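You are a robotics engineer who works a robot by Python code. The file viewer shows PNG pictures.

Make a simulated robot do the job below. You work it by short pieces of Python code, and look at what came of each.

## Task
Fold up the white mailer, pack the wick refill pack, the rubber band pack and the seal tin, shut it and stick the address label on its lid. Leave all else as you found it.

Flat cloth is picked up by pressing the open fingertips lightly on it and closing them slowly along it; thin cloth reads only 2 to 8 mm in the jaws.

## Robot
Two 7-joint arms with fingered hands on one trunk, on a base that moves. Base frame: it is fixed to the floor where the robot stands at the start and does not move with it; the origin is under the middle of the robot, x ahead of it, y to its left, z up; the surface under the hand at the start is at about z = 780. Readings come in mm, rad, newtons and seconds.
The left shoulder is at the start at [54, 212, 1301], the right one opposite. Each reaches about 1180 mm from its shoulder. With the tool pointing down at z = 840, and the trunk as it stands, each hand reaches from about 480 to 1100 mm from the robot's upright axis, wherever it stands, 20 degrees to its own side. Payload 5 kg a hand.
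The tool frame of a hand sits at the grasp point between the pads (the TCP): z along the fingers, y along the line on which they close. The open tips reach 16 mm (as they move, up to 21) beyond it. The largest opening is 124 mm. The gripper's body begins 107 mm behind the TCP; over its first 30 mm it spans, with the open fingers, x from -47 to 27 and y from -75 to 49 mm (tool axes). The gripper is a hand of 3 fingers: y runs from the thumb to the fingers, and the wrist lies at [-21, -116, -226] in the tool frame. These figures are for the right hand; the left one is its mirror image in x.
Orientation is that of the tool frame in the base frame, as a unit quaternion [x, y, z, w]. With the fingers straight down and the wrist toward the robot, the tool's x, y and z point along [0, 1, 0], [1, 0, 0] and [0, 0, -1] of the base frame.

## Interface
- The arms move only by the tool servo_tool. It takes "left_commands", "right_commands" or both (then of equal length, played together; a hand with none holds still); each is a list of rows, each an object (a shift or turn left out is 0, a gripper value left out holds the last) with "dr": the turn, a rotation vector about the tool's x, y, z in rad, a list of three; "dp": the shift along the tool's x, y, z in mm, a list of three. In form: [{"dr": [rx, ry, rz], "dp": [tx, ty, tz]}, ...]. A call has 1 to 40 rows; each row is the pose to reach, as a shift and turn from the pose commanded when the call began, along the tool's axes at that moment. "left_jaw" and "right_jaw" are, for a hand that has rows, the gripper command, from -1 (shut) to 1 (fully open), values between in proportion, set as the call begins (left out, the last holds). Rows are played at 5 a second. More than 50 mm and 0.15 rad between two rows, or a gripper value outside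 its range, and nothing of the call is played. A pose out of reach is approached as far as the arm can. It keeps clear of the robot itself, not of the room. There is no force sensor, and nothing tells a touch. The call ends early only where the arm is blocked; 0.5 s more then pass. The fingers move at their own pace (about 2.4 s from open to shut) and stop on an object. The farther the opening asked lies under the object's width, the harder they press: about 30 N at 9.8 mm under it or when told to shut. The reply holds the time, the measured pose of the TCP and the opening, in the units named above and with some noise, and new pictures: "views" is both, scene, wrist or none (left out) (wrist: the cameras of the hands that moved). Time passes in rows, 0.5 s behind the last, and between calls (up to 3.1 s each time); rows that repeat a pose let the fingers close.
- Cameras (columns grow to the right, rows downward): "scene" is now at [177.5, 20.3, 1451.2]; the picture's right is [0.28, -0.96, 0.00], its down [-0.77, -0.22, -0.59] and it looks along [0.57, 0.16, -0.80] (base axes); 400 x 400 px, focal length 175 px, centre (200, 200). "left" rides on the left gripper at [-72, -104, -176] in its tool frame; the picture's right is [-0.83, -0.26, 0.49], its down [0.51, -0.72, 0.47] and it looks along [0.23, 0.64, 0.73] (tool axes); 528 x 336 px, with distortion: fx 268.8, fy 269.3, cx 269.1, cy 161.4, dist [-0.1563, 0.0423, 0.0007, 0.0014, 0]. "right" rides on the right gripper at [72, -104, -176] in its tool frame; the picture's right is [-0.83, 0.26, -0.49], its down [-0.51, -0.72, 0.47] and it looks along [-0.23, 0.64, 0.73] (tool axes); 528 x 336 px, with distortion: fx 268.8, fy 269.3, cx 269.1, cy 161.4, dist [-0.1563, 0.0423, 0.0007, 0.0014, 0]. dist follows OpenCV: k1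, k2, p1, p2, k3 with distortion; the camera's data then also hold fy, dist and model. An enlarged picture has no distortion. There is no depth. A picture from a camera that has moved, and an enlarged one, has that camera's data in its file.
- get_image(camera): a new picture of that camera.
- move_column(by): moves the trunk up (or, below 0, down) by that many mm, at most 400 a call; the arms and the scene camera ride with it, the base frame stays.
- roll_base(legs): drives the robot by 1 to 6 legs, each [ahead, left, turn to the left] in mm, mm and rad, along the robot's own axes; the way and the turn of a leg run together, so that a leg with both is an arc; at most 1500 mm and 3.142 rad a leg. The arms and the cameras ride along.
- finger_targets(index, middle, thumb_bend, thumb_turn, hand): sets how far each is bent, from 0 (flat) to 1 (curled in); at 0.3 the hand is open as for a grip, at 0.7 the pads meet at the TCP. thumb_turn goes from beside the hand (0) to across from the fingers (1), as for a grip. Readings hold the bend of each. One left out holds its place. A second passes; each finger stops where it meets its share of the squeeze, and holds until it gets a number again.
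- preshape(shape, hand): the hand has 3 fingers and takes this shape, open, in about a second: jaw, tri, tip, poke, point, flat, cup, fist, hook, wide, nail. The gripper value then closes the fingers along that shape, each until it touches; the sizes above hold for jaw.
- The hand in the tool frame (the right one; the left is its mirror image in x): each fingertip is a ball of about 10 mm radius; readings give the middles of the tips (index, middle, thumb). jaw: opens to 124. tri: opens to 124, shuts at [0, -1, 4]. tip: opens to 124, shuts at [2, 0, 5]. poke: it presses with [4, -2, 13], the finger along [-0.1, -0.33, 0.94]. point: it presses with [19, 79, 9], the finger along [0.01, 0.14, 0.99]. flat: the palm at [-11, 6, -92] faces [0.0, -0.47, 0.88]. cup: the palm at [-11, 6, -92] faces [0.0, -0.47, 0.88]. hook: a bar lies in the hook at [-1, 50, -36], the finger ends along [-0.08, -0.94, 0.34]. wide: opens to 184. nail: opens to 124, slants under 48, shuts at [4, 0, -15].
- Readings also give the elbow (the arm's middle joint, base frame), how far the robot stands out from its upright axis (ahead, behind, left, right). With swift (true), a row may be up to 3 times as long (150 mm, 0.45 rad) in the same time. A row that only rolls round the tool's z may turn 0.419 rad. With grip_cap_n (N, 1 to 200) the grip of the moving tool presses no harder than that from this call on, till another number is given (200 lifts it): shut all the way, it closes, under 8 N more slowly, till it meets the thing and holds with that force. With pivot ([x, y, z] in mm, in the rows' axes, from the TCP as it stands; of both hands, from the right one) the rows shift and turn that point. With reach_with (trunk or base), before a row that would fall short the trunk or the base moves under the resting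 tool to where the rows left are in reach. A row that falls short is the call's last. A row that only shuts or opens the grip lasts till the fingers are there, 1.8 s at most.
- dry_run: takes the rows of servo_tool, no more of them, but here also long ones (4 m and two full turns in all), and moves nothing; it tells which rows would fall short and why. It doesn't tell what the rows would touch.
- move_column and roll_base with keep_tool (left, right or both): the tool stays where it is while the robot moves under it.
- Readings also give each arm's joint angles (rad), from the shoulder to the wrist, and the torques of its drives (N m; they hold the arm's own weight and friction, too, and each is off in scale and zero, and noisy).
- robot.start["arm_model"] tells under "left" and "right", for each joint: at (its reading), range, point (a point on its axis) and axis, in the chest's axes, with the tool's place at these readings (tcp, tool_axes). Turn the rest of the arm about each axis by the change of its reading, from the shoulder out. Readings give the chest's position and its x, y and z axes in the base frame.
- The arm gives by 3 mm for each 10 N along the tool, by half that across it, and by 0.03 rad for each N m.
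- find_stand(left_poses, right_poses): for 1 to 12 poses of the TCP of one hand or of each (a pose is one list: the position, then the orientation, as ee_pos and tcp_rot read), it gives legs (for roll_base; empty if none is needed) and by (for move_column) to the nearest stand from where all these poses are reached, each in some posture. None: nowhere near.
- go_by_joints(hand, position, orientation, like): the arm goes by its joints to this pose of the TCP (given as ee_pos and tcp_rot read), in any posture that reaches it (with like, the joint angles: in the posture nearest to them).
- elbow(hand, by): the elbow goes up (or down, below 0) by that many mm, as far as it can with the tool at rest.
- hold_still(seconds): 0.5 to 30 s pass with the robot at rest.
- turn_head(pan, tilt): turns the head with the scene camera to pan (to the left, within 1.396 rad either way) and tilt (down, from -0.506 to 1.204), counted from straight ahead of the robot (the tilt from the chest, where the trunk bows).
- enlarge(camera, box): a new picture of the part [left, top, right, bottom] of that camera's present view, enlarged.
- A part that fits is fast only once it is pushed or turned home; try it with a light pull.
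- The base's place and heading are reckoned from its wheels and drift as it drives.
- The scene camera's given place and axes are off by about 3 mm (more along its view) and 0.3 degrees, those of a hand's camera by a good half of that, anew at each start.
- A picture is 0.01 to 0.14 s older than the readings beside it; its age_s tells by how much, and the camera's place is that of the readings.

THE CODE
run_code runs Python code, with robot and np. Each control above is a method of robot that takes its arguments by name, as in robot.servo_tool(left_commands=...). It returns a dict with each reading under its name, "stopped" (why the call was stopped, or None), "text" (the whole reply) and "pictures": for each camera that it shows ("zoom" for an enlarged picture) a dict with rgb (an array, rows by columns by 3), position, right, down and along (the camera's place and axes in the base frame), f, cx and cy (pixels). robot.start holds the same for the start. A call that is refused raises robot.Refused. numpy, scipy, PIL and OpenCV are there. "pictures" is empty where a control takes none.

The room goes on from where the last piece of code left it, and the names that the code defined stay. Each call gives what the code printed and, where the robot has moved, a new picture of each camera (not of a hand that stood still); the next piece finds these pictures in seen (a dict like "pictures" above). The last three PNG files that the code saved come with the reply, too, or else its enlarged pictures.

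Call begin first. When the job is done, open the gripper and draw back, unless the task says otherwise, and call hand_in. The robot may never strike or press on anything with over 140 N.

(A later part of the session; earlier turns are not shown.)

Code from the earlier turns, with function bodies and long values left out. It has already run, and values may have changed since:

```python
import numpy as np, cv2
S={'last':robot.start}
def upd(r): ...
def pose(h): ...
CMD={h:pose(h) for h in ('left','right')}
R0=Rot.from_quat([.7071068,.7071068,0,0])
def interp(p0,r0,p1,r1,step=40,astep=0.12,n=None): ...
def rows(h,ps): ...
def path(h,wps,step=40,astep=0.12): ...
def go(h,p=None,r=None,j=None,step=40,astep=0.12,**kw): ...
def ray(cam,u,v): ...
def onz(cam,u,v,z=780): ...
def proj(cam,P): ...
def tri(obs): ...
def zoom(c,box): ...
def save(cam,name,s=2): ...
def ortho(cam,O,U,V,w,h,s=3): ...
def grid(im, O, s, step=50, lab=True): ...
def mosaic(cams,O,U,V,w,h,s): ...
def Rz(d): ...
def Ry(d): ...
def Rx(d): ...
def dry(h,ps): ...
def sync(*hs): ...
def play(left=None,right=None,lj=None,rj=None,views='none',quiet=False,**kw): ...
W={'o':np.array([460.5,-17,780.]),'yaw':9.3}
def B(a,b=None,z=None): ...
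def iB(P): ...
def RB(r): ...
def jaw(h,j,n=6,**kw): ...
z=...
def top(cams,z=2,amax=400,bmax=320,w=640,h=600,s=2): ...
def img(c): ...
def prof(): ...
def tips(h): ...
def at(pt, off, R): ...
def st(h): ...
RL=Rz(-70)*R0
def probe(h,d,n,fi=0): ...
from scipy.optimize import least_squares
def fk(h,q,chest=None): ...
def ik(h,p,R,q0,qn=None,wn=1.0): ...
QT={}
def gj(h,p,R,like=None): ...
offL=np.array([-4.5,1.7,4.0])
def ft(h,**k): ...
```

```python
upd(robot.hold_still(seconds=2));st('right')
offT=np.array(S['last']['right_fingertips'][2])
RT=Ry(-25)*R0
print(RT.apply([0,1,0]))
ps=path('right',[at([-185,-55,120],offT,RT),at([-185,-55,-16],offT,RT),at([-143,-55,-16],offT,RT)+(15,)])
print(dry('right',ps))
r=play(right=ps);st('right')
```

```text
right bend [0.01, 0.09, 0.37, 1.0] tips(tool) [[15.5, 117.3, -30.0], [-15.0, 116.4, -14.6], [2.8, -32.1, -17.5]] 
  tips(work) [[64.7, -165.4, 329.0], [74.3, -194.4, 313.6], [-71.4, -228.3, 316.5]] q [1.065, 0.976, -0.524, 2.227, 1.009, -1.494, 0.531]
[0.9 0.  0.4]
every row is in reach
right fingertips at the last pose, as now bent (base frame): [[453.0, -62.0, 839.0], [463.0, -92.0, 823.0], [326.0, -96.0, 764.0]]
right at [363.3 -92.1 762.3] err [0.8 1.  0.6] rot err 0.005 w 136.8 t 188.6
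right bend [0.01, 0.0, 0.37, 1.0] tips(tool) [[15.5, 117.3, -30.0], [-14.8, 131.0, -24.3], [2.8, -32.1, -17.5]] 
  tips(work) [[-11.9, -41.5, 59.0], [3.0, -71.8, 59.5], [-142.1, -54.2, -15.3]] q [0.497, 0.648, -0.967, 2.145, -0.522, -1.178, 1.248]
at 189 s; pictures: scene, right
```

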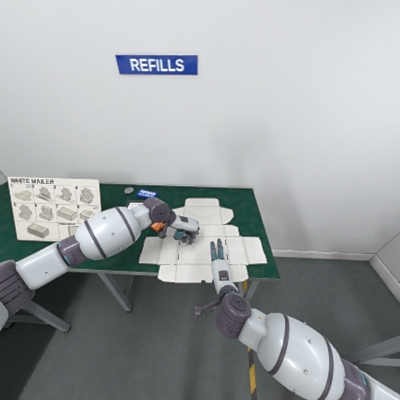

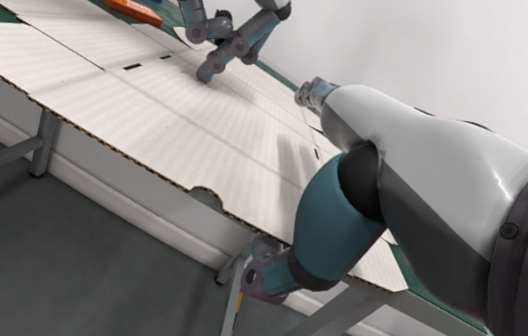

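```python
def fw(th,r=67,b=-55,d=11):
    t=np.radians(th);return [-74.5-r*np.cos(t)-d*np.sin(t),b,1+r*np.sin(t)-d*np.cos(t)]
ps=[at(fw(t),offT,RT) for t in np.arange(0,46,5)]
r=play(right=ps);a=img('right');a2=img('left')
ps=[at(fw(t,r=67-(t-45)*.1),offT,RT) for t in np.arange(50,91,5)]
r=play(right=ps);st('right')
save(np.hstack([a['rgb'],a2['rgb']]),'a.png',1.3);save(img('left'),'b.png',1.5)
```

```text
right at [376.5 -92.3 817.7] err [ 0.8 -1.3 -0.6] rot err 0.006 w 140.6 t 191.0
right at [418.  -83.8 839.8] err [-1.2  0.  -1.4] rot err 0.003 w 140.9 t 193.2
right bend [0.01, 0.0, 0.37, 1.0] tips(tool) [[15.5, 117.3, -30.0], [-14.8, 131.0, -24.3], [1.7, -35.9, -16.6]] 
  tips(work) [[43.4, -42.2, 136.6], [58.2, -72.5, 137.2], [-89.8, -55.9, 59.7]] q [0.641, 0.635, -0.913, 2.192, -0.333, -1.262, 1.127]
at 193 s; pictures: scene, right, a.png, b.png
```

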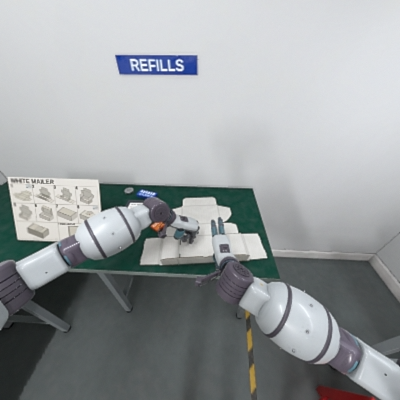

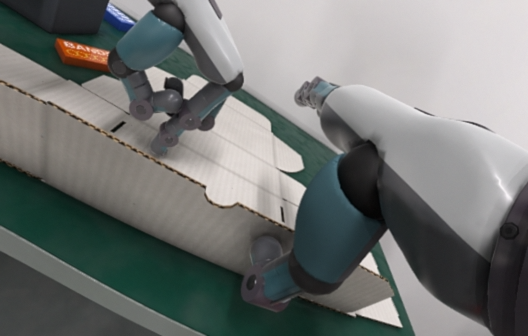

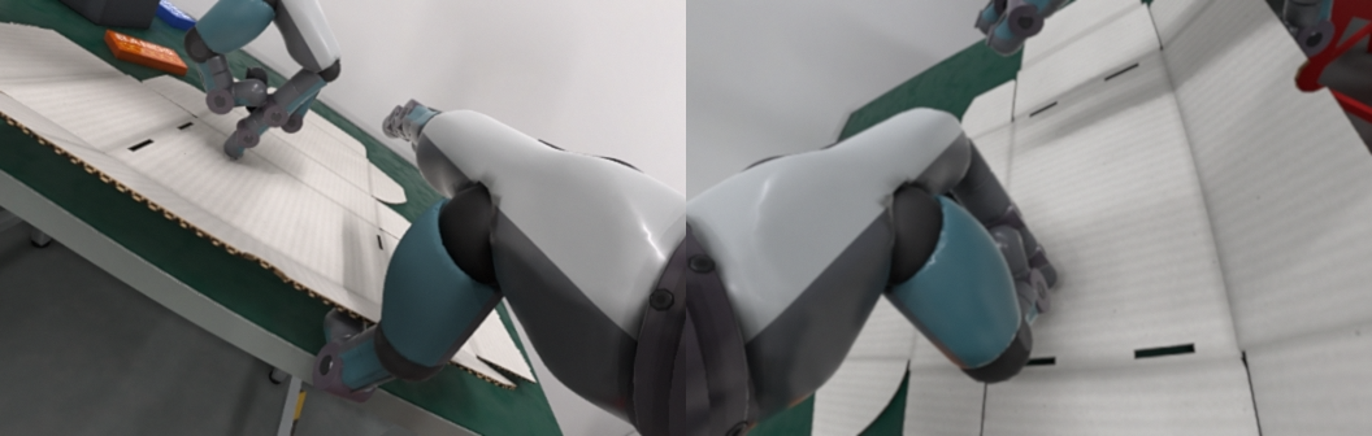

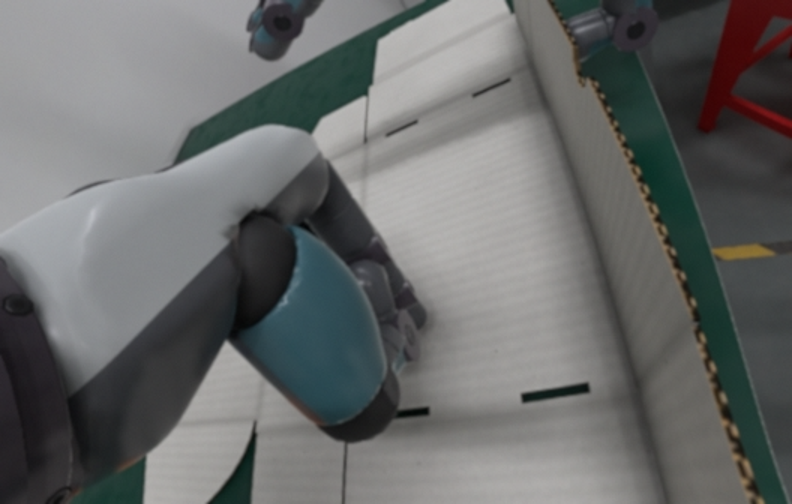

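```python
r=play(right=path('right',[at([-175,-55,65],offT,RT)],12))
BX=dict(a=0,b=0,yaw=0,F=0,K=0,FL=0,FR=0,KL=0,KR=0,SL=0,SR=0,IL=0,IR=0,L=0,T=0,DL=0,DR=0)
def T4(R=None,t=(0,0,0)):
    M=np.eye(4);M[:3,3]=t
    if R is not None:M[:3,:3]=R.as_matrix()
    return M
def frames(X):
    # each panel: local x away from its hinge, y along hinge, z inner normal
    F={'base':T4(Rz(X['yaw']),(X['a'],X['b'],1+X.get('z',0)))}
    def ch(n,par,o,d,ang): F[n]=F[par]@T4(Rz(d)*Ry(-ang),(o[0],o[1],0))
    ch('F','base',(-74.5,0),180,X['F']);ch('K','base',(74.5,0),0,X['K'])
    ch('FL','F',(0,-112.5),-90,X['FL']);ch('FR','F',(0,112.5),90,X['FR'])
    ch('KL','K',(0,112.5),90,X['KL']);ch('KR','K',(0,-112.5),-90,X['KR'])
    for s,g in(('L',1),('R',-1)):
        ch('S'+s,'base',(0,115.5*g),90*g,X['S'+s]);ch('P'+s,'S'+s,(79,0),0,X['I'+s]/2);ch('I'+s,'P'+s,(6.5,0),0,X['I'+s]/2)
    ch('L','K',(78.5,0),0,X['L']);ch('T','L',(144.5,0),0,X['T']);ch('DL','L',(0,105),90,X['DL']);ch('DR','L',(0,-105),-90,X['DR'])
    return F
ear=np.array([(0,3),(66,3),(70,7),(70,61),(46,74),(0,77)],float)
dust=np.array([(0,2),(12,4),(30,15),(50,35),(69,63),(69,115),(0,139)],float)
def rect(x0,x1,w):return np.array([(x0,-w),(x1,-w),(x1,w),(x0,w)],float)
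POLY={'base':rect(-74.5,74.5,115.5),'F':rect(0,78.5,112.5),'K':rect(0,78.5,112.5),'FL':ear,'FR':ear*[1,-1],'KL':ear*[1,-1],'KR':ear,'L':rect(0,144.5,105),
 'T':np.array([(0,-100.5),(55,-100.5),(68,-95),(73.5,-82),(73.5,82),(68,95),(55,100.5),(0,100.5)]),'DL':dust*[1,-1],'DR':dust}
for s in 'LR':
    POLY['S'+s]=rect(0,79,76);POLY['P'+s]=rect(0,6.5,71.5);POLY['I'+s]=np.array([(0,-71.5),(76,-68.5),(76,68.5),(0,71.5)])
def PP(n,x,y,z=0,X=None): return (frames(X or BX)[n]@np.array([x,y,z,1.]))[:3]
def overlay(cam,X=None,s=2,names=None):
    F=frames(X or BX);im=cv2.resize(np.asarray(cam['rgb']).astype(np.uint8),None,fx=s,fy=s,interpolation=cv2.INTER_CUBIC)
    L=[(n,POLY[n]) for n in (names or POLY)]+[('base',np.array([(g*24,k*107),(g*54,k*107),(g*54,k*111),(g*24,k*111)],float)) for g in(1,-1) for k in(1,-1)]
    for n,pl in L:
        for i in range(len(pl)):
            u,v=pl[i],pl[(i+1)%len(pl)];m=max(2,int(np.linalg.norm(u-v)/4))
            P=np.array([B((F[n]@np.r_[u+(v-u)*k,0,1])[:3]) for k in np.linspace(0,1,m)])
            d=P-cam['position'];zc=d@cam['along'];ok=zc>0.6*np.linalg.norm(d,axis=1)
            for q in (proj(cam,P)[ok]+.5)*s-.5: cv2.circle(im,(int(round(q[0])),int(round(q[1]))),1,(255,0,0),-1)
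    return im
def fit(obs,keys,X=None):
    # obs: (cam,u,v,panel,x,y)
    X=dict(X or BX)
    def f(v):
        X.update(zip(keys,v));return np.concatenate([proj(c,B(PP(n,x,y,0,X)))[0]-(u,w) for c,u,w,n,x,y in obs])
    s=least_squares(f,[X[k] for k in keys]);f(s.x);print({k:round(X[k],1) for k in keys},'res',s.fun.round(1));return X
def sz(lo=(-160,-290,0),hi=(300,290,100)):
    c=img('scene');P=proj(c,[B(a,b,z) for a in(lo[0],hi[0]) for b in(lo[1],hi[1]) for z in(lo[2],hi[2])]);m=(P.min(0)+P.max(0))/2;w=(P.max(0)-P.min(0)).max()/2
    return zoom('scene',[m[0]-w,m[1]-w,m[0]+w,m[1]+w])
cl=img('left');cr=img('right');cs=sz((-160,-200,0),(150,200,50))
save(cl,'a.png',2);save(cr,'b.png',2);save(cs,'c.png',2)
```

```text
right at [330.9 -98.9 842.1] err [-0.  -0.6 -0.6] rot err 0.005 w 137.1 t 195.2
at 195 s; pictures: scene, right, a.png, b.png, c.png
```

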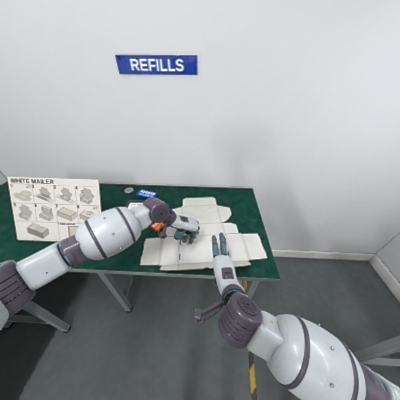

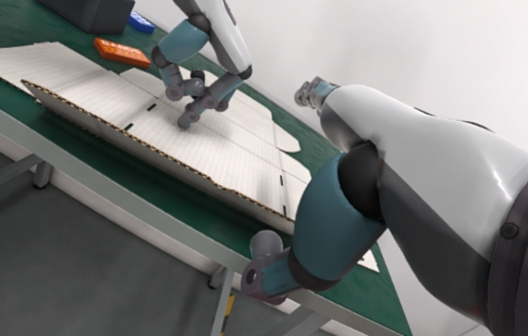

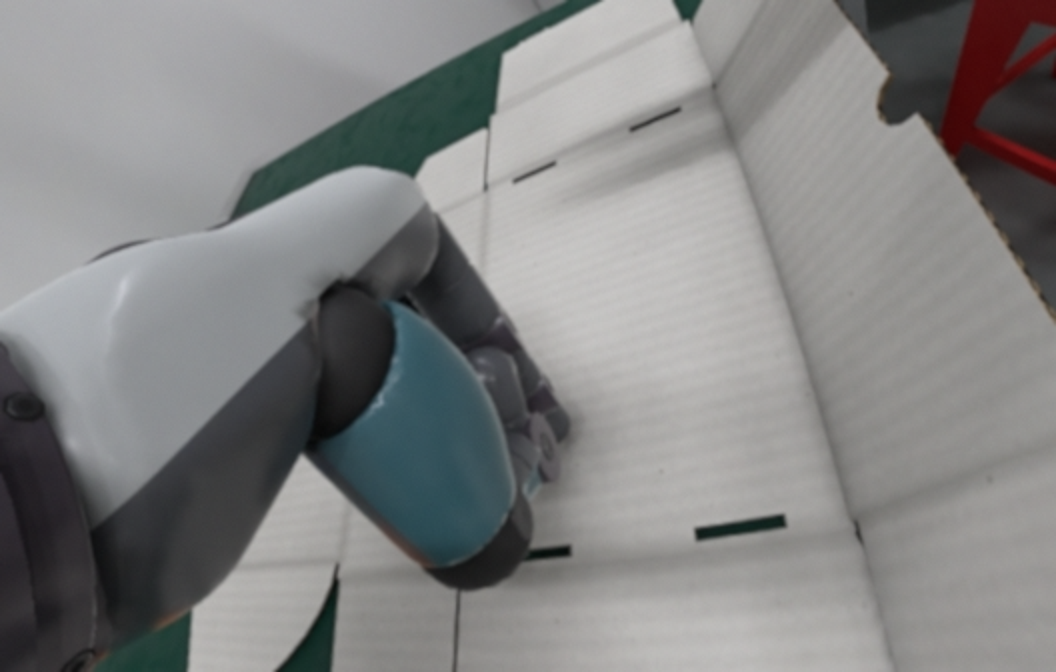

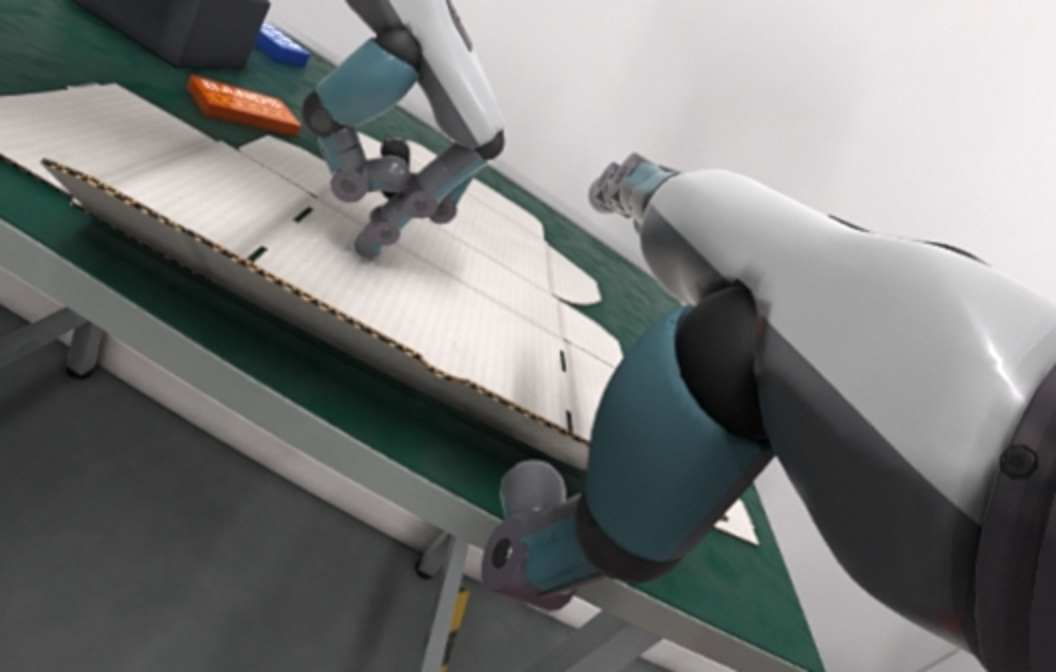

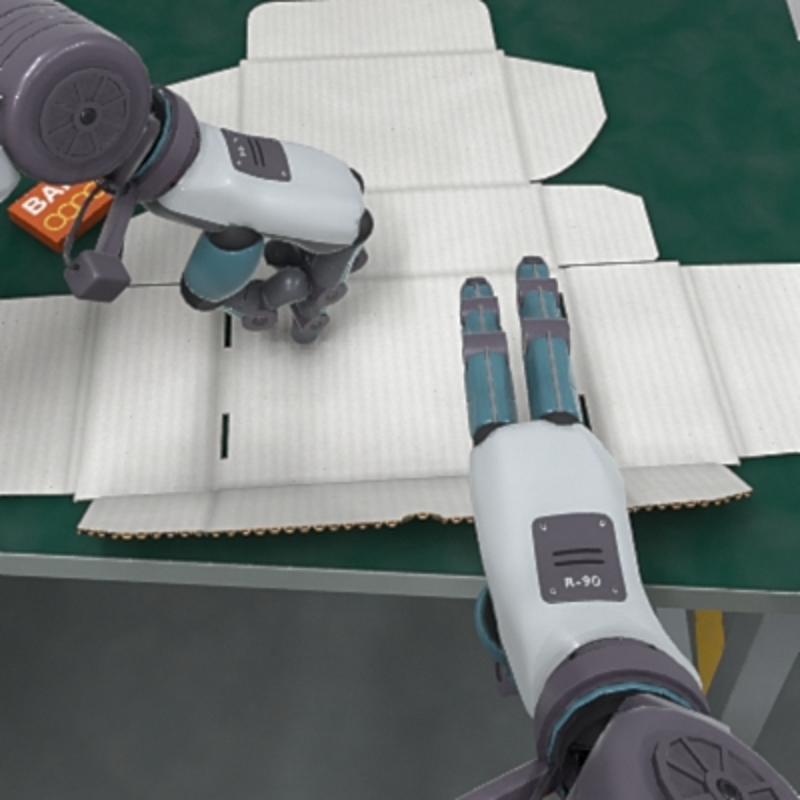

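```python
def o2(c,u,v,n,x,y,s=2): return (c,(u+.5)/s-.5,(v+.5)/s-.5,n,x,y)
BX=fit([o2(cl,696,534,'base',-24,109),o2(cl,785,521,'base',-54,109),o2(cl,680,110,'base',-54,-109),o2(cl,514,181,'base',54,-109),o2(cl,919,114,'F',78.5,-10.5),o2(cl,889,74,'F',78.5,10.5),o2(cr,420,356,'F',78.5,-10.5)],['a','b','yaw','F'])
save(overlay(cl),'a.png',1);save(overlay(cs),'c.png',1)
```

```text
{'a': np.float64(4.7), 'b': np.float64(-6.6), 'yaw': np.float64(3.0), 'F': np.float64(46.9)} res [-0.1  0.6 -0.6  0.7  2.   1.5  1.8  1.5 -1.  -0.1  0.6  0.8  2.7  1.5]
at 195 s; pictures: a.png, c.png
```

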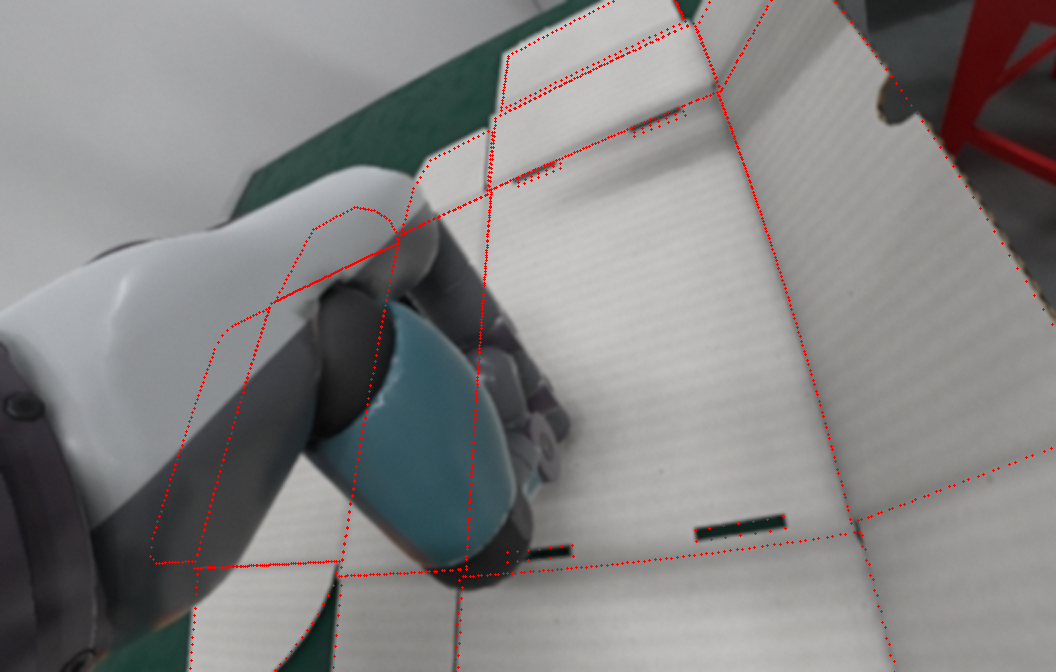

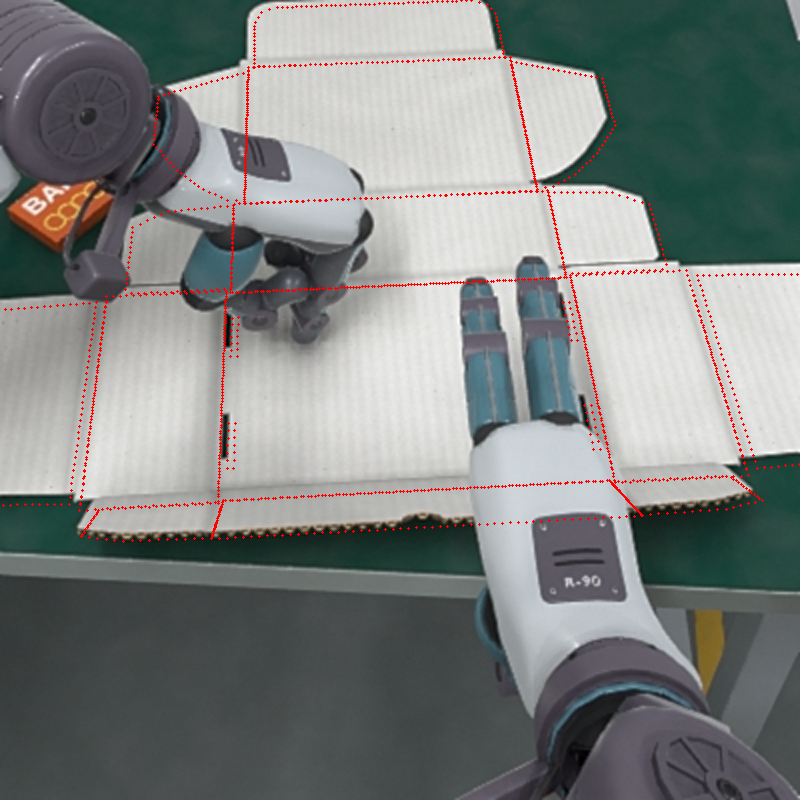

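```python
def shape(h,sh,j=None,wait=1.0):
    upd(robot.preshape(shape=sh,hand=h))
    if j is not None: jaw(h,j,8)
    elif wait: upd(robot.hold_still(seconds=wait))
    print(h,sh,S['last'][h+'_bend'],S['last'][h+'_fingertips'])
def jac(h):
    q=np.array(S['last'][h+'_joint angles']);p,R,_=fk(h,q);J=np.zeros((3,7))
    for i in range(7):
        d=q.copy();d[i]+=1e-4;J[:,i]=(fk(h,d)[0]-p)/1e-4/1000
    return J
def tq(h): return np.array(S['last'][h+'_joint torques'])
def force(h,t0):
    return Rz(W['yaw']).inv().apply(np.linalg.lstsq(jac(h).T,tq(h)-t0,rcond=None)[0])
def press(h,n=10,F=10,d=(0,0,-2)):
    t0=tq(h)
    for k in range(n):
        p,q=CMD[h];r=play(**{h:[(p+Rz(W['yaw']).apply(d),q)]},quiet=True);f=force(h,t0)
        print('cmd',iB(CMD[h][0]),'err',iB(pose(h)[0])-iB(CMD[h][0]),'tipz',tips(h)[:,2],'F',f)
        if f@np.array(d)/np.linalg.norm(d)>F:break
r=go('left',CMD['left'][0]+[0,0,70])
shape('left','jaw')
RL=Rz(-80)*R0
r=go('left',*at([35,110,60],[0,0,4],RL));r=go('left',*at([35,110,19],[0,0,4],RL),step=20)
press('left',8,10);st('left')
```

```text
left at [476.1  48.8 861.9] err [-0.2  0.7 -0.1] rot err 0.005 w 0.0 t 196.1
left jaw [0.3, 0.3, 0.3, 0.97] [[-8.8, 70.6, 4.5], [15.2, 71.7, 5.2], [0.0, -72.9, 1.4]]
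left at [475.1  96.  843.3] err [ 0.1  0.7 -0.7] rot err 0.005 w 123.6 t 198.9
left at [476.1  93.7 802.5] err [ 1.1 -1.6 -0.5] rot err 0.006 w 123.6 t 200.0
cmd [ 35. 110.  21.] err [-0.9 -0.8 -0.7] tipz [15.6 15.2 18.9] F [ 1.4 -0.6 -0.2]
cmd [ 35. 110.  19.] err [ 0.  -1.4 -0.2] tipz [14.1 13.7 17.4] F [ 1.1 -0.9 -0.3]
cmd [ 35. 110.  17.] err [ 0.3 -1.6  1.4] tipz [13.9 13.4 16.8] F [ 1.2 -1.1 -3.5]
cmd [ 35. 110.  15.] err [-0.4  0.   2.1] tipz [13.3 12.9 14.8] F [ 0.3 -0.3 -4.6]
cmd [ 35. 110.  13.] err [-0.6 -0.   3.9] tipz [13.4 13.1 14.2] F [ 0.9 -1.8 -8.4]
cmd [ 35. 110.  11.] err [-0.4  0.   5.8] tipz [13.4 13.1 14. ] F [  2.9  -3.  -12.2]
left bend [0.3, 0.3, 0.3, 0.97] tips(tool) [[-9.3, 70.9, 4.7], [15.2, 71.7, 5.2], [0.0, -72.9, 1.4]] 
  tips(work) [[37.8, 38.5, 13.4], [62.1, 42.0, 13.1], [21.9, 181.8, 14.0]] q [1.176, 0.702, -1.075, 1.585, 1.463, -1.016, -0.773]
at 203 s; pictures: scene, left
```

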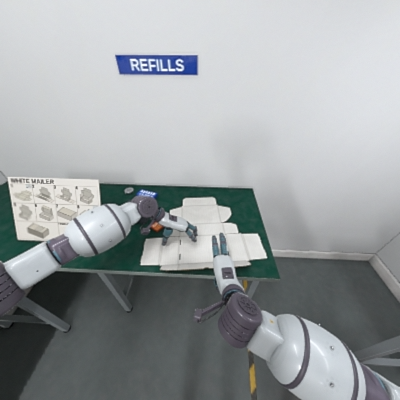

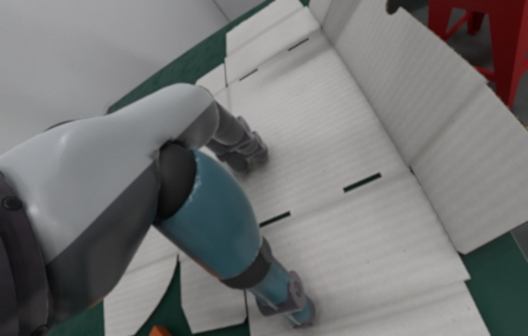

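```python
def XP(n,x,y,z,**k): return PP(n,x,y,z,{**BX,**k})
offT=np.array([2.5,-33,-17.3])
t0=tq('right')
ps=path('right',[at(XP('F',62,40,-11,F=45),offT,RT)],15)+[at(XP('F',62,40,-11,F=t),offT,RT) for t in np.arange(50,119,4)]
r=play(right=ps);st('right');print(force('right',t0))
c1=img('left')
ps=[at(XP('F',62,40,-11,F=t),offT,RT) for t in np.arange(114,59,-6)]
r=play(right=ps);c2=img('left')
save(overlay(c1,{**BX,'F':118}),'a.png',1);save(overlay(c2,{**BX,'F':86}),'b.png',1)
```

```text
right at [455.9 -71.5 840.1] err [0.1 0.4 0.9] rot err 0.004 w 140.8 t 208.1
right bend [0.01, 0.0, 0.36, 1.0] tips(tool) [[15.5, 117.3, -30.0], [-14.8, 131.0, -24.3], [2.2, -36.1, -15.5]] 
  tips(work) [[82.7, -35.9, 136.9], [97.7, -66.1, 137.5], [-50.1, -49.5, 58.9]] q [0.698, 0.597, -0.902, 2.114, -0.29, -1.237, 1.105]
[18.   3.9  1.2]
right at [398.4 -84.1 827.3] err [ 1.2  0.6 -0.2] rot err 0.002 w 137.6 t 210.6
at 211 s; pictures: scene, right, left, a.png, b.png
```

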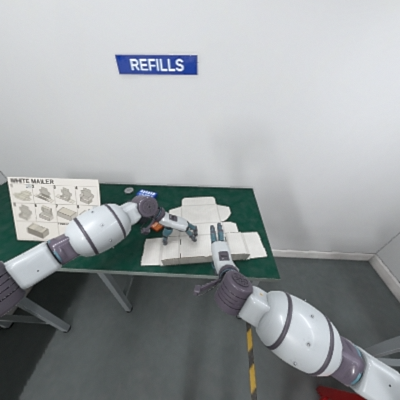

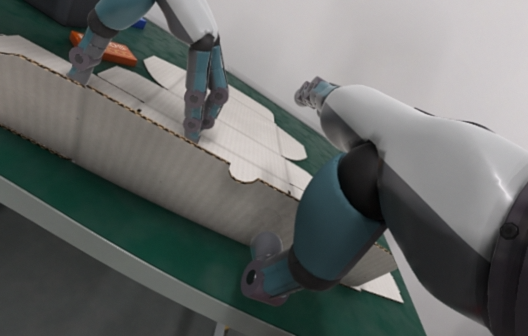

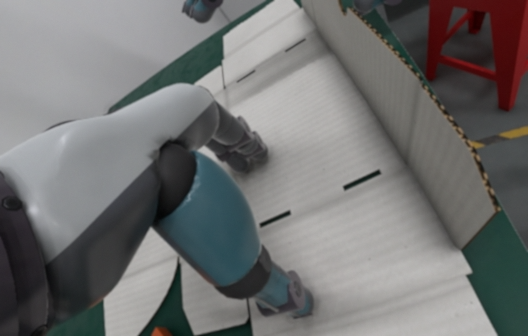

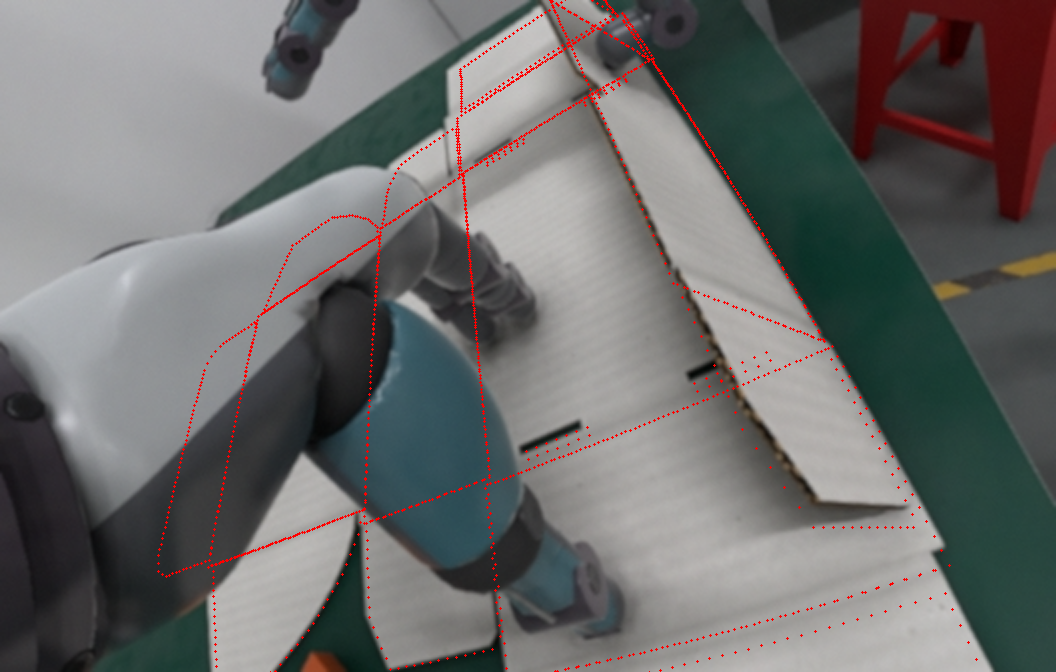

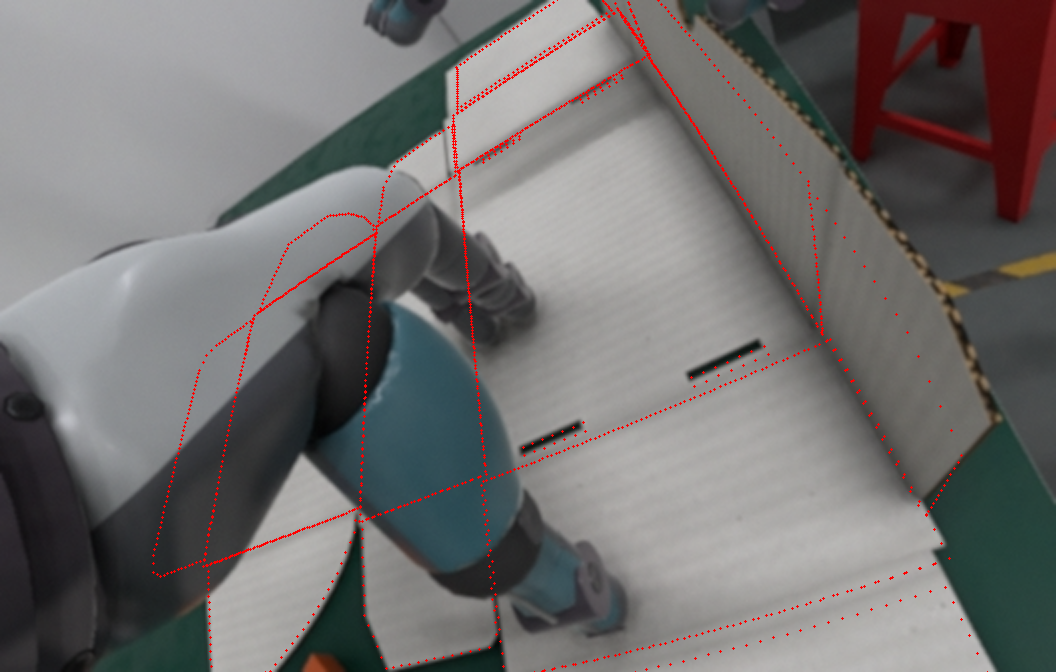

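```python
def fit(obs,keys,X=None):
    X=dict(X or BX)
    def f(v):
        X.update(zip(keys,[float(x) for x in v]));return np.concatenate([proj(c,B(PP(n,x,y,0,X)))[0]-(u,w) for c,u,w,n,x,y in obs])
    s=least_squares(f,[X[k] for k in keys]);f(s.x);print({k:round(X[k],1) for k in keys},'res',s.fun.round(1));return X
X1=fit([o2(c1,688,376,'base',-24,109),o2(c1,521,450,'base',54,109),o2(c1,580,425,'base',24,109),o2(c1,817,500,'FL',70,61),o2(c1,574,72,'F',78.5,-10.5)],['a','b','yaw','F','FL'])
X2=fit([o2(c2,688,376,'base',-24,109),o2(c2,521,450,'base',54,109),o2(c2,760,344,'base',-54,109),o2(c2,998,421,'FL',70,61),o2(c2,697,18,'F',78.5,-10.5)],['a','b','yaw','F','FL'])
BX['F']=X2['F']
```

```text
{'a': 13.8, 'b': -10.2, 'yaw': 6.2, 'F': 110.8, 'FL': 4.6} res [-1.7  0.9  0.3  2.3  0.4  1.1 -1.9 -4.3  8.   7.4]
{'a': 8.4, 'b': -8.3, 'yaw': 4.3, 'F': 77.6, 'FL': -0.7} res [-0.1  0.6 -0.   0.3 -0.1  0.2  0.1  0.4 -1.1 -3.2]
at 211 s; pictures: none, as the robot has not moved
```

```python
BX.update(a=6.5,b=-8,yaw=3.6)
ps=[at(XP('F',62,40,-11,F=t),offT,RT) for t in np.arange(70,128.1,4)]
r=play(right=ps);st('right');c1=img('left')
ps=[at(XP('F',62,40,-11,F=t),offT,RT) for t in np.arange(120,59,-6)]
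r=play(right=ps)
r=go('right',*at([-150,-120,200],offT,RT));
r=go('right',B(0,-230,200),RB(R0))
c2=img('left');cr=img('right')
save(overlay(c2,{**BX,'F':88}),'a.png',1);save(overlay(cr,{**BX,'F':88}),'b.png',1)
```

```text
right at [466.3 -71.8 837.4] err [ 0.  -0.1  1.5] rot err 0.006 w 139.6 t 216.1
right bend [0.01, 0.0, 0.36, 1.0] tips(tool) [[15.5, 117.3, -30.0], [-14.8, 131.0, -24.3], [2.0, -35.1, -16.0]] 
  tips(work) [[92.8, -37.9, 134.4], [107.8, -68.2, 134.9], [-39.2, -51.7, 57.0]] q [0.705, 0.592, -0.895, 2.089, -0.281, -1.22, 1.101]
right at [399.9 -86.7 827.7] err [-0.   0.2  0.2] rot err 0.005 w 137.1 t 218.9
NOTE right hand out of reach, approached as far as the arm can row 5 (row 5: joint 4 at its end (1 is at the shoulder); short by 16.0 mm and 0.0 rad)
STOPPED None
right at [ 371.2 -150.3  963.4] err [  4.4   7.7 -14.9] rot err 0.006 w 137.0 t 220.5
Traceback (most recent call last):
  File "code31", line 6, in <module>
    r=go('right',*at([-150,-120,200],offT,RT));
  File "code2", line 60, in go
    return play(**{h:ps,h[0]+'j':j},**kw)
  File "code13", line 31, in play
    if S['bad'] and S.get('raise',True): raise RuntimeError('move fell short / stopped')
                                         ^^^^^^^^^^^^^^^^^^^^^^^^^^^^^^^^^^^^^^^^^^^^^^^
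RuntimeError: move fell short / stopped
at 221 s; pictures: scene, right
```

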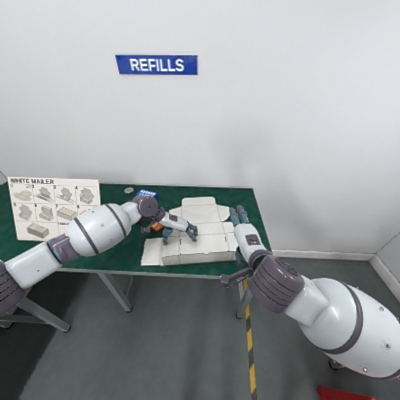

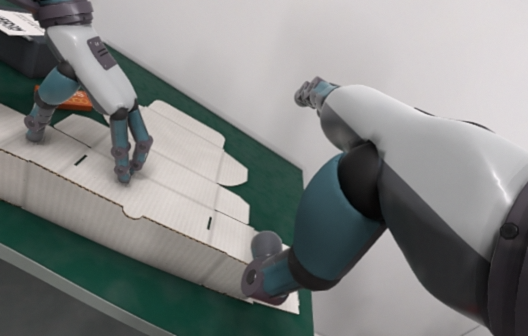

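```python
r=go('right',B(-30,-200,190),RB(R0))
upd(robot.hold_still(seconds=.5));sync('right')
c2=img('left');cr=img('right')
save(overlay(c2,{**BX,'F':88}),'a.png',1);save(overlay(cr,{**BX,'F':88}),'b.png',1)
```

```text
right at [ 459.1 -222.2  971.3] err [-1.9 -1.1  1.3] rot err 0.010 w 137.0 t 224.1
at 225 s; pictures: scene, right, a.png, b.png
```

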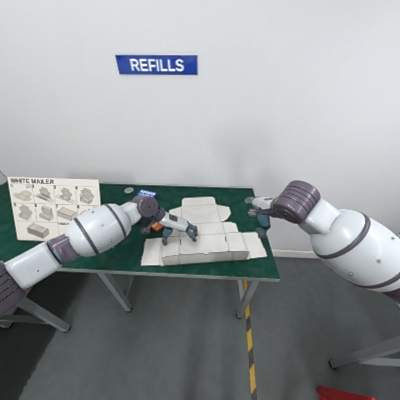

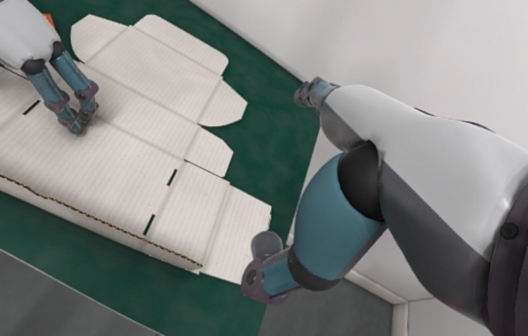

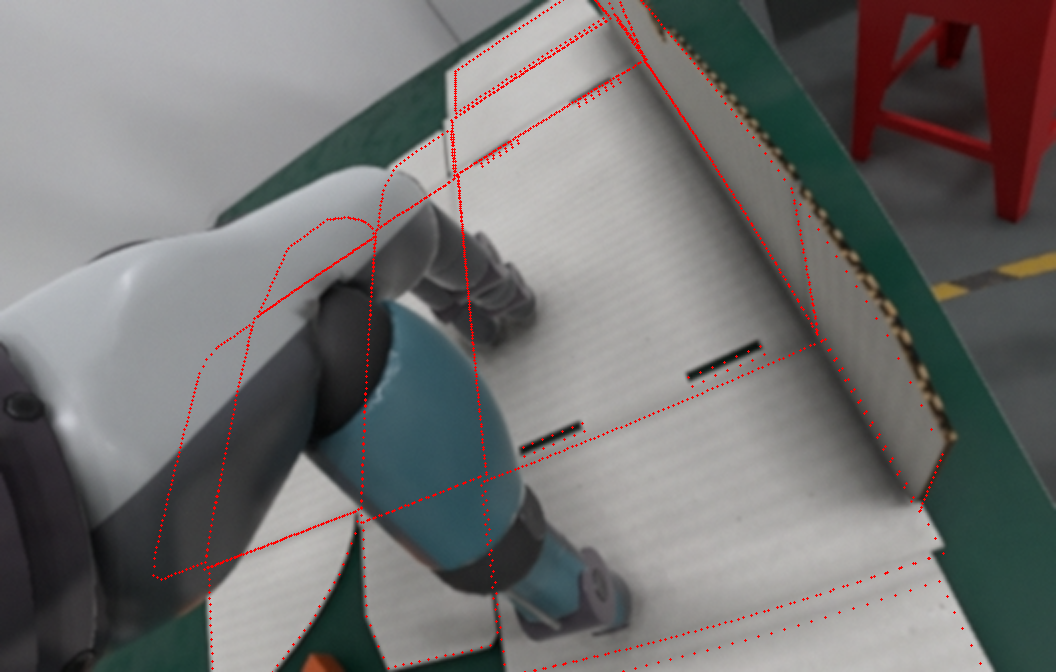

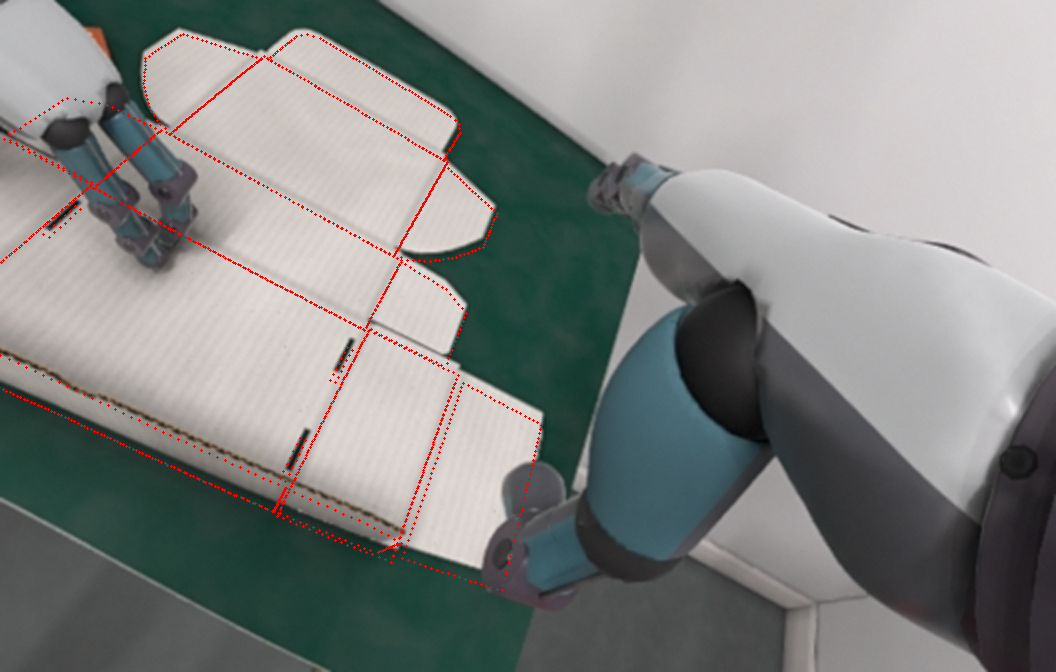

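```python
BX=fit([o2(c2,688,377,'base',-24,109),o2(c2,521,450,'base',54,109),o2(c2,760,344,'base',-54,109),o2(c2,953,436,'FL',70,61),o2(cr,352,339,'base',54,-109),o2(cr,306,429,'base',-24,-109),o2(cr,496,206,'DR',69,115),o2(cr,179,28,'DL',69,-115),o2(cr,543,412,'IR',76,68.5)],['a','b','yaw','F'])
r=go('left',CMD['left'][0]+[0,0,25])
r=go('left',*at([5,95,40],[0,0,4],RL));r=go('left',*at([5,95,17],[0,0,4],RL),step=20)
press('left',8,12)
shape('right','nail',-.3)
ft('right',middle=0.0,thumb_bend=0.1);upd(robot.hold_still(seconds=3));st('right')
offI=np.array(S['last']['right_fingertips'][0])
RN=Rz(BX['yaw']+15)*R0
ps=path('right',[at(PP('T',95,-40,100),offI,RN),at(PP('T',95,-40,20),offI,RN)])
print(dry('right',ps))
```

```text
{'a': 10.0, 'b': -8.6, 'yaw': 5.1, 'F': 85.5} res [-0.3  1.   0.6  1.5 -0.9  1.  -0.3 -0.7  0.   1.3  1.3  1.5 -1.2 -0.1 -1.4  1.4 -0.   0.8]
left at [474.   94.8 816.5] err [-1.  -0.5  0.5] rot err 0.003 w 116.6 t 227.3
left at [448.   74.6 825.2] err [ 0.1 -1.1  1.2] rot err 0.001 w 124.2 t 228.7
left at [447.5  75.  801.2] err [-0.4 -0.7  0.2] rot err 0.001 w 124.2 t 230.1
cmd [ 5. 95. 19.] err [ 0.2 -0.2  0.3] tipz [14.6 14.4 17.6] F [-1.1  1.1  0.3]
cmd [ 5. 95. 17.] err [-0.6 -0.9  1.6] tipz [14.2 14.7 16.6] F [-0.5  0.4 -3.2]
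cmd [ 5. 95. 15.] err [-0.8 -1.   3.1] tipz [14.  13.6 15.8] F [-0.7  0.5 -5.6]
cmd [ 5. 95. 13.] err [ 0.5 -0.5  4.5] tipz [13.8 13.5 14.7] F [ 0.7 -0.5 -9.7]
cmd [ 5. 95. 11.] err [-0.7 -0.7  5.4] tipz [13.3 14.  13. ] F [ -0.3  -0.5 -11.7]
cmd [ 5. 95.  9.] err [-0.9 -0.6  7.1] tipz [13.1 13.7 12.7] F [ -0.2  -1.  -14.7]
right nail [0.66, 0.93, 0.47, 1.0] [[2.8, 32.5, -15.4], [-12.3, -4.6, -56.8], [3.0, -33.1, -16.1]]
right bend [0.66, 0.11, 0.06, 1.0] tips(tool) [[3.0, 31.5, -15.3], [-15.3, 111.7, -10.9], [-17.0, -88.7, -7.8]] 
  tips(work) [[-0.7, -196.8, 206.4], [79.5, -215.3, 202.0], [-120.9, -216.6, 199.0]] q [0.915, 0.852, -0.62, 2.224, 0.592, -1.571, 0.86]
right hand would fall short: row 14 (row 14: the arm is stretched; short by 38.0 mm and 0.0 rad; the last pose is in reach with the trunk moved by -50.0 mm; with reach_with the robot looks for a place from which the rows are in reach)
right fingertips at the last pose, as now bent (base frame): [[861.0, 32.0, 801.0], [940.0, 56.0, 798.0], [765.0, -44.0, 794.0]]
at 241 s; pictures: scene, right, left
```

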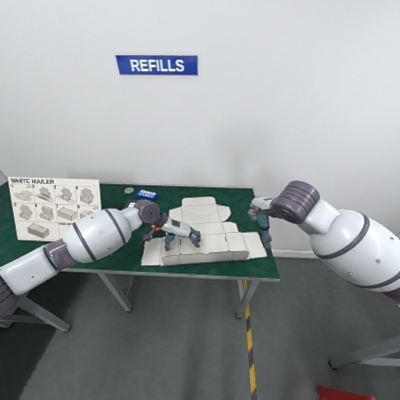

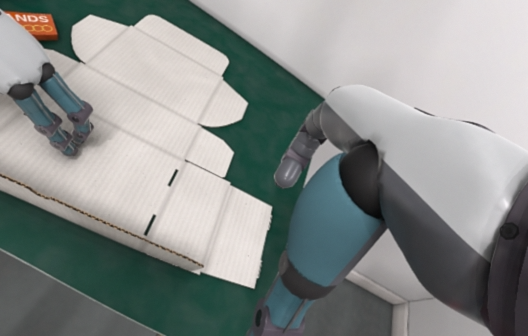

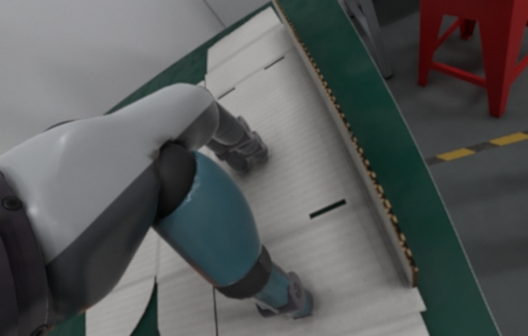

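```python
def hookshape(h):
    shape(h,'nail',-.3);ft(h,index=0.0,middle=0.0);upd(robot.hold_still(seconds=4.5));print(S['last'][h+'_fingertips']);return np.array(S['last'][h+'_fingertips'][2])
offT=hookshape('right')
RN=Rz(BX['yaw']+90)*Ry(-3)*R0
ps=path('right',[at(PP('DR',90,92,150),offT,RN),at(PP('DR',90,92,18),offT,RN)+(25,)])
print(dry('right',ps))
r=play(right=ps);st('right')
press('right',8,2.5,(0,0,-1.5))
z=zoom('right',[200,200,330,330]);save(z,'a.png',2)
```

```text
right nail [0.66, 0.93, 0.47, 1.0] [[2.2, 32.3, -14.0], [-12.6, -4.6, -57.6], [2.9, -33.4, -15.7]]
[[16.2, 117.6, -29.8], [-15.0, 130.8, -24.0], [1.3, -33.0, -16.0]]
right hand would fall short: row 15, 16, 17, 18, 19, 20 (row 15: the arm is stretched; short by 19.0 mm and 0.017 rad; the last pose is in reach with the trunk moved by -100.0 mm; with reach_with the robot looks for a place from which the rows are in reach)
right fingertips at the last pose, as now bent (base frame): [[705.0, -13.0, 821.0], [732.0, 8.0, 816.0], [755.0, -154.0, 799.0]]
NOTE right hand out of reach, approached as far as the arm can row 14 (row 14: the arm is stretched; short by 5.0 mm and 0.017 rad)
STOPPED None
right at [ 744.8 -122.3  917.9] err [ -3.3  -1.4 133.2] rot err 0.019 w 137.1 t 256.9
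Traceback (most recent call last):
  File "code34", line 7, in <module>
    r=play(right=ps);st('right')
  File "code13", line 31, in play
    if S['bad'] and S.get('raise',True): raise RuntimeError('move fell short / stopped')
                                         ^^^^^^^^^^^^^^^^^^^^^^^^^^^^^^^^^^^^^^^^^^^^^^^
RuntimeError: move fell short / stopped
at 257 s; pictures: scene, right
```

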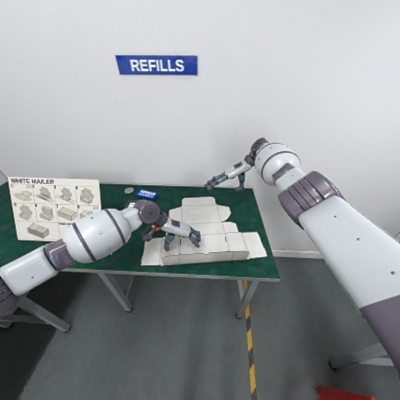

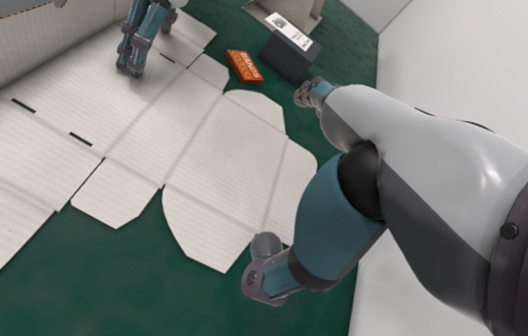

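```python
def ok(left=None,right=None):
    a={}
    n=max(len(v) for v in(left,right) if v)
    for h,ps in(('left',left),('right',right)):
        if ps:
            ps=list(ps)+[ps[-1]]*(n-len(ps))
            if n>40: ps=[ps[int(round(i))] for i in np.linspace(0,n-1,40)]
            a[h+'_commands']=rows(h,ps)
    t=robot.dry_run(**a)['text']
    if 'every row is in reach' not in t or 'fall short' in t:
        print(t);return False
    return True
_play=play
def play(left=None,right=None,check=True,**k):
    if check and max(len(v) for v in(left,right) if v)>1 and not ok(left,right): raise RuntimeError('dry run short; not moved')
    return _play(left=left,right=right,**k)
r=go('left',CMD['left'][0]+[0,0,40])
r=go('right',CMD['right'][0]+[-60,-30,30])
r=upd(robot.move_column(by=-120,keep_tool='both'));print(r['stopped'],r['chest position'],r['chest axes'],[pose(h)[0]-CMD[h][0] for h in CMD]);sync()
r=go('left',*at([5,95,40],[0,0,4],RL));r=go('left',*at([5,95,17],[0,0,4],RL),step=20)
press('left',8,11)
ps=path('right',[at(PP('DR',90,92,150),offT,RN),at(PP('DR',90,92,18),offT,RN)+(25,)])
r=play(right=ps);st('right')
press('right',8,2.5,(0,0,-1.5))
z=zoom('right',[200,200,330,330]);save(z,'a.png',2)
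```

```text
left at [448.6  74.9 828.3] err [ 0.7 -0.8 -0.7] rot err 0.002 w 124.2 t 259.8
right at [ 683.6 -153.5  947. ] err [-1.2 -1.2 -0.9] rot err 0.008 w 137.1 t 261.7
None [-127.6, -98.0, 1193.1] [[0.8451, 0.1343, -0.5175], [-0.157, 0.9876, 0.0], [0.5111, 0.0812, 0.8557]] [array([ 1. , -1. , -0.3]), array([-1.2, -1.3,  1. ])]
left at [447.4  76.2 824.9] err [-0.5  0.5  0.9] rot err 0.001 w 124.2 t 264.7
left at [448.2  76.1 801.9] err [0.3 0.4 0.9] rot err 0.001 w 124.2 t 265.5
cmd [ 5. 95. 19.] err [-1.  -0.3  0.6] tipz [14.9 14.7 18. ] F [-1.4  0.9  0.1]
cmd [ 5. 95. 17.] err [-0.1  1.   1.8] tipz [14.5 14.3 16.8] F [-0.8  0.6 -4.2]
cmd [ 5. 95. 15.] err [-0.4  0.7  3.4] tipz [14.3 14.3 16.2] F [-0.8  1.6 -5.7]
cmd [ 5. 95. 13.] err [-1.  -0.1  3.5] tipz [13.  12.6 13.7] F [-0.5  0.7 -8.3]
cmd [ 5. 95. 11.] err [-1.1 -0.3  5.2] tipz [12.9 13.1 13.1] F [ -0.8   0.2 -10.7]
cmd [ 5. 95.  9.] err [-0.2 -0.3  6.5] tipz [12.3 12.5 11.7] F [ -0.4   0.  -14.3]
right at [ 747.5 -120.8  785.1] err [-0.6  0.1  0.4] rot err 0.006 w 137.1 t 270.7
right bend [0.01, 0.0, 0.36, 1.0] tips(tool) [[16.2, 117.6, -29.8], [-15.0, 130.8, -24.0], [1.3, -33.0, -16.0]] 
  tips(work) [[242.6, -33.5, 41.7], [272.5, -17.3, 36.7], [270.7, -181.2, 19.1]] q [1.705, 0.295, -0.764, 0.623, 1.503, -1.553, -1.51]
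cmd [ 269.5 -147.5    3.2] err [-0.9  1.  -0.4] tipz [39.2 34.1 16.9] F [-0.4  0.4  0.5]
cmd [ 269.5 -147.5    1.7] err [ 0.7  0.1 -2.1] tipz [36.  30.9 13.7] F [0.3 0.7 0.5]
cmd [ 269.5 -147.5    0.2] err [ 1.1  1.  -1. ] tipz [35.6 30.5 13.3] F [-0.3  0.2  0.6]
cmd [ 269.5 -147.5   -1.3] err [ 0.9  0.4 -1.4] tipz [33.7 28.6 11.4] F [-0.5  0.3  1.1]
cmd [ 269.5 -147.5   -2.8] err [ 0.7  1.  -1.3] tipz [32.3 27.2 10. ] F [ 0.7  1.1 -0.7]
cmd [ 269.5 -147.5   -4.3] err [0.8 1.  0.1] tipz [32.2 27.1  9.9] F [ 0.9  1.1 -2.9]
at 276 s; pictures: scene, right, a.png
```

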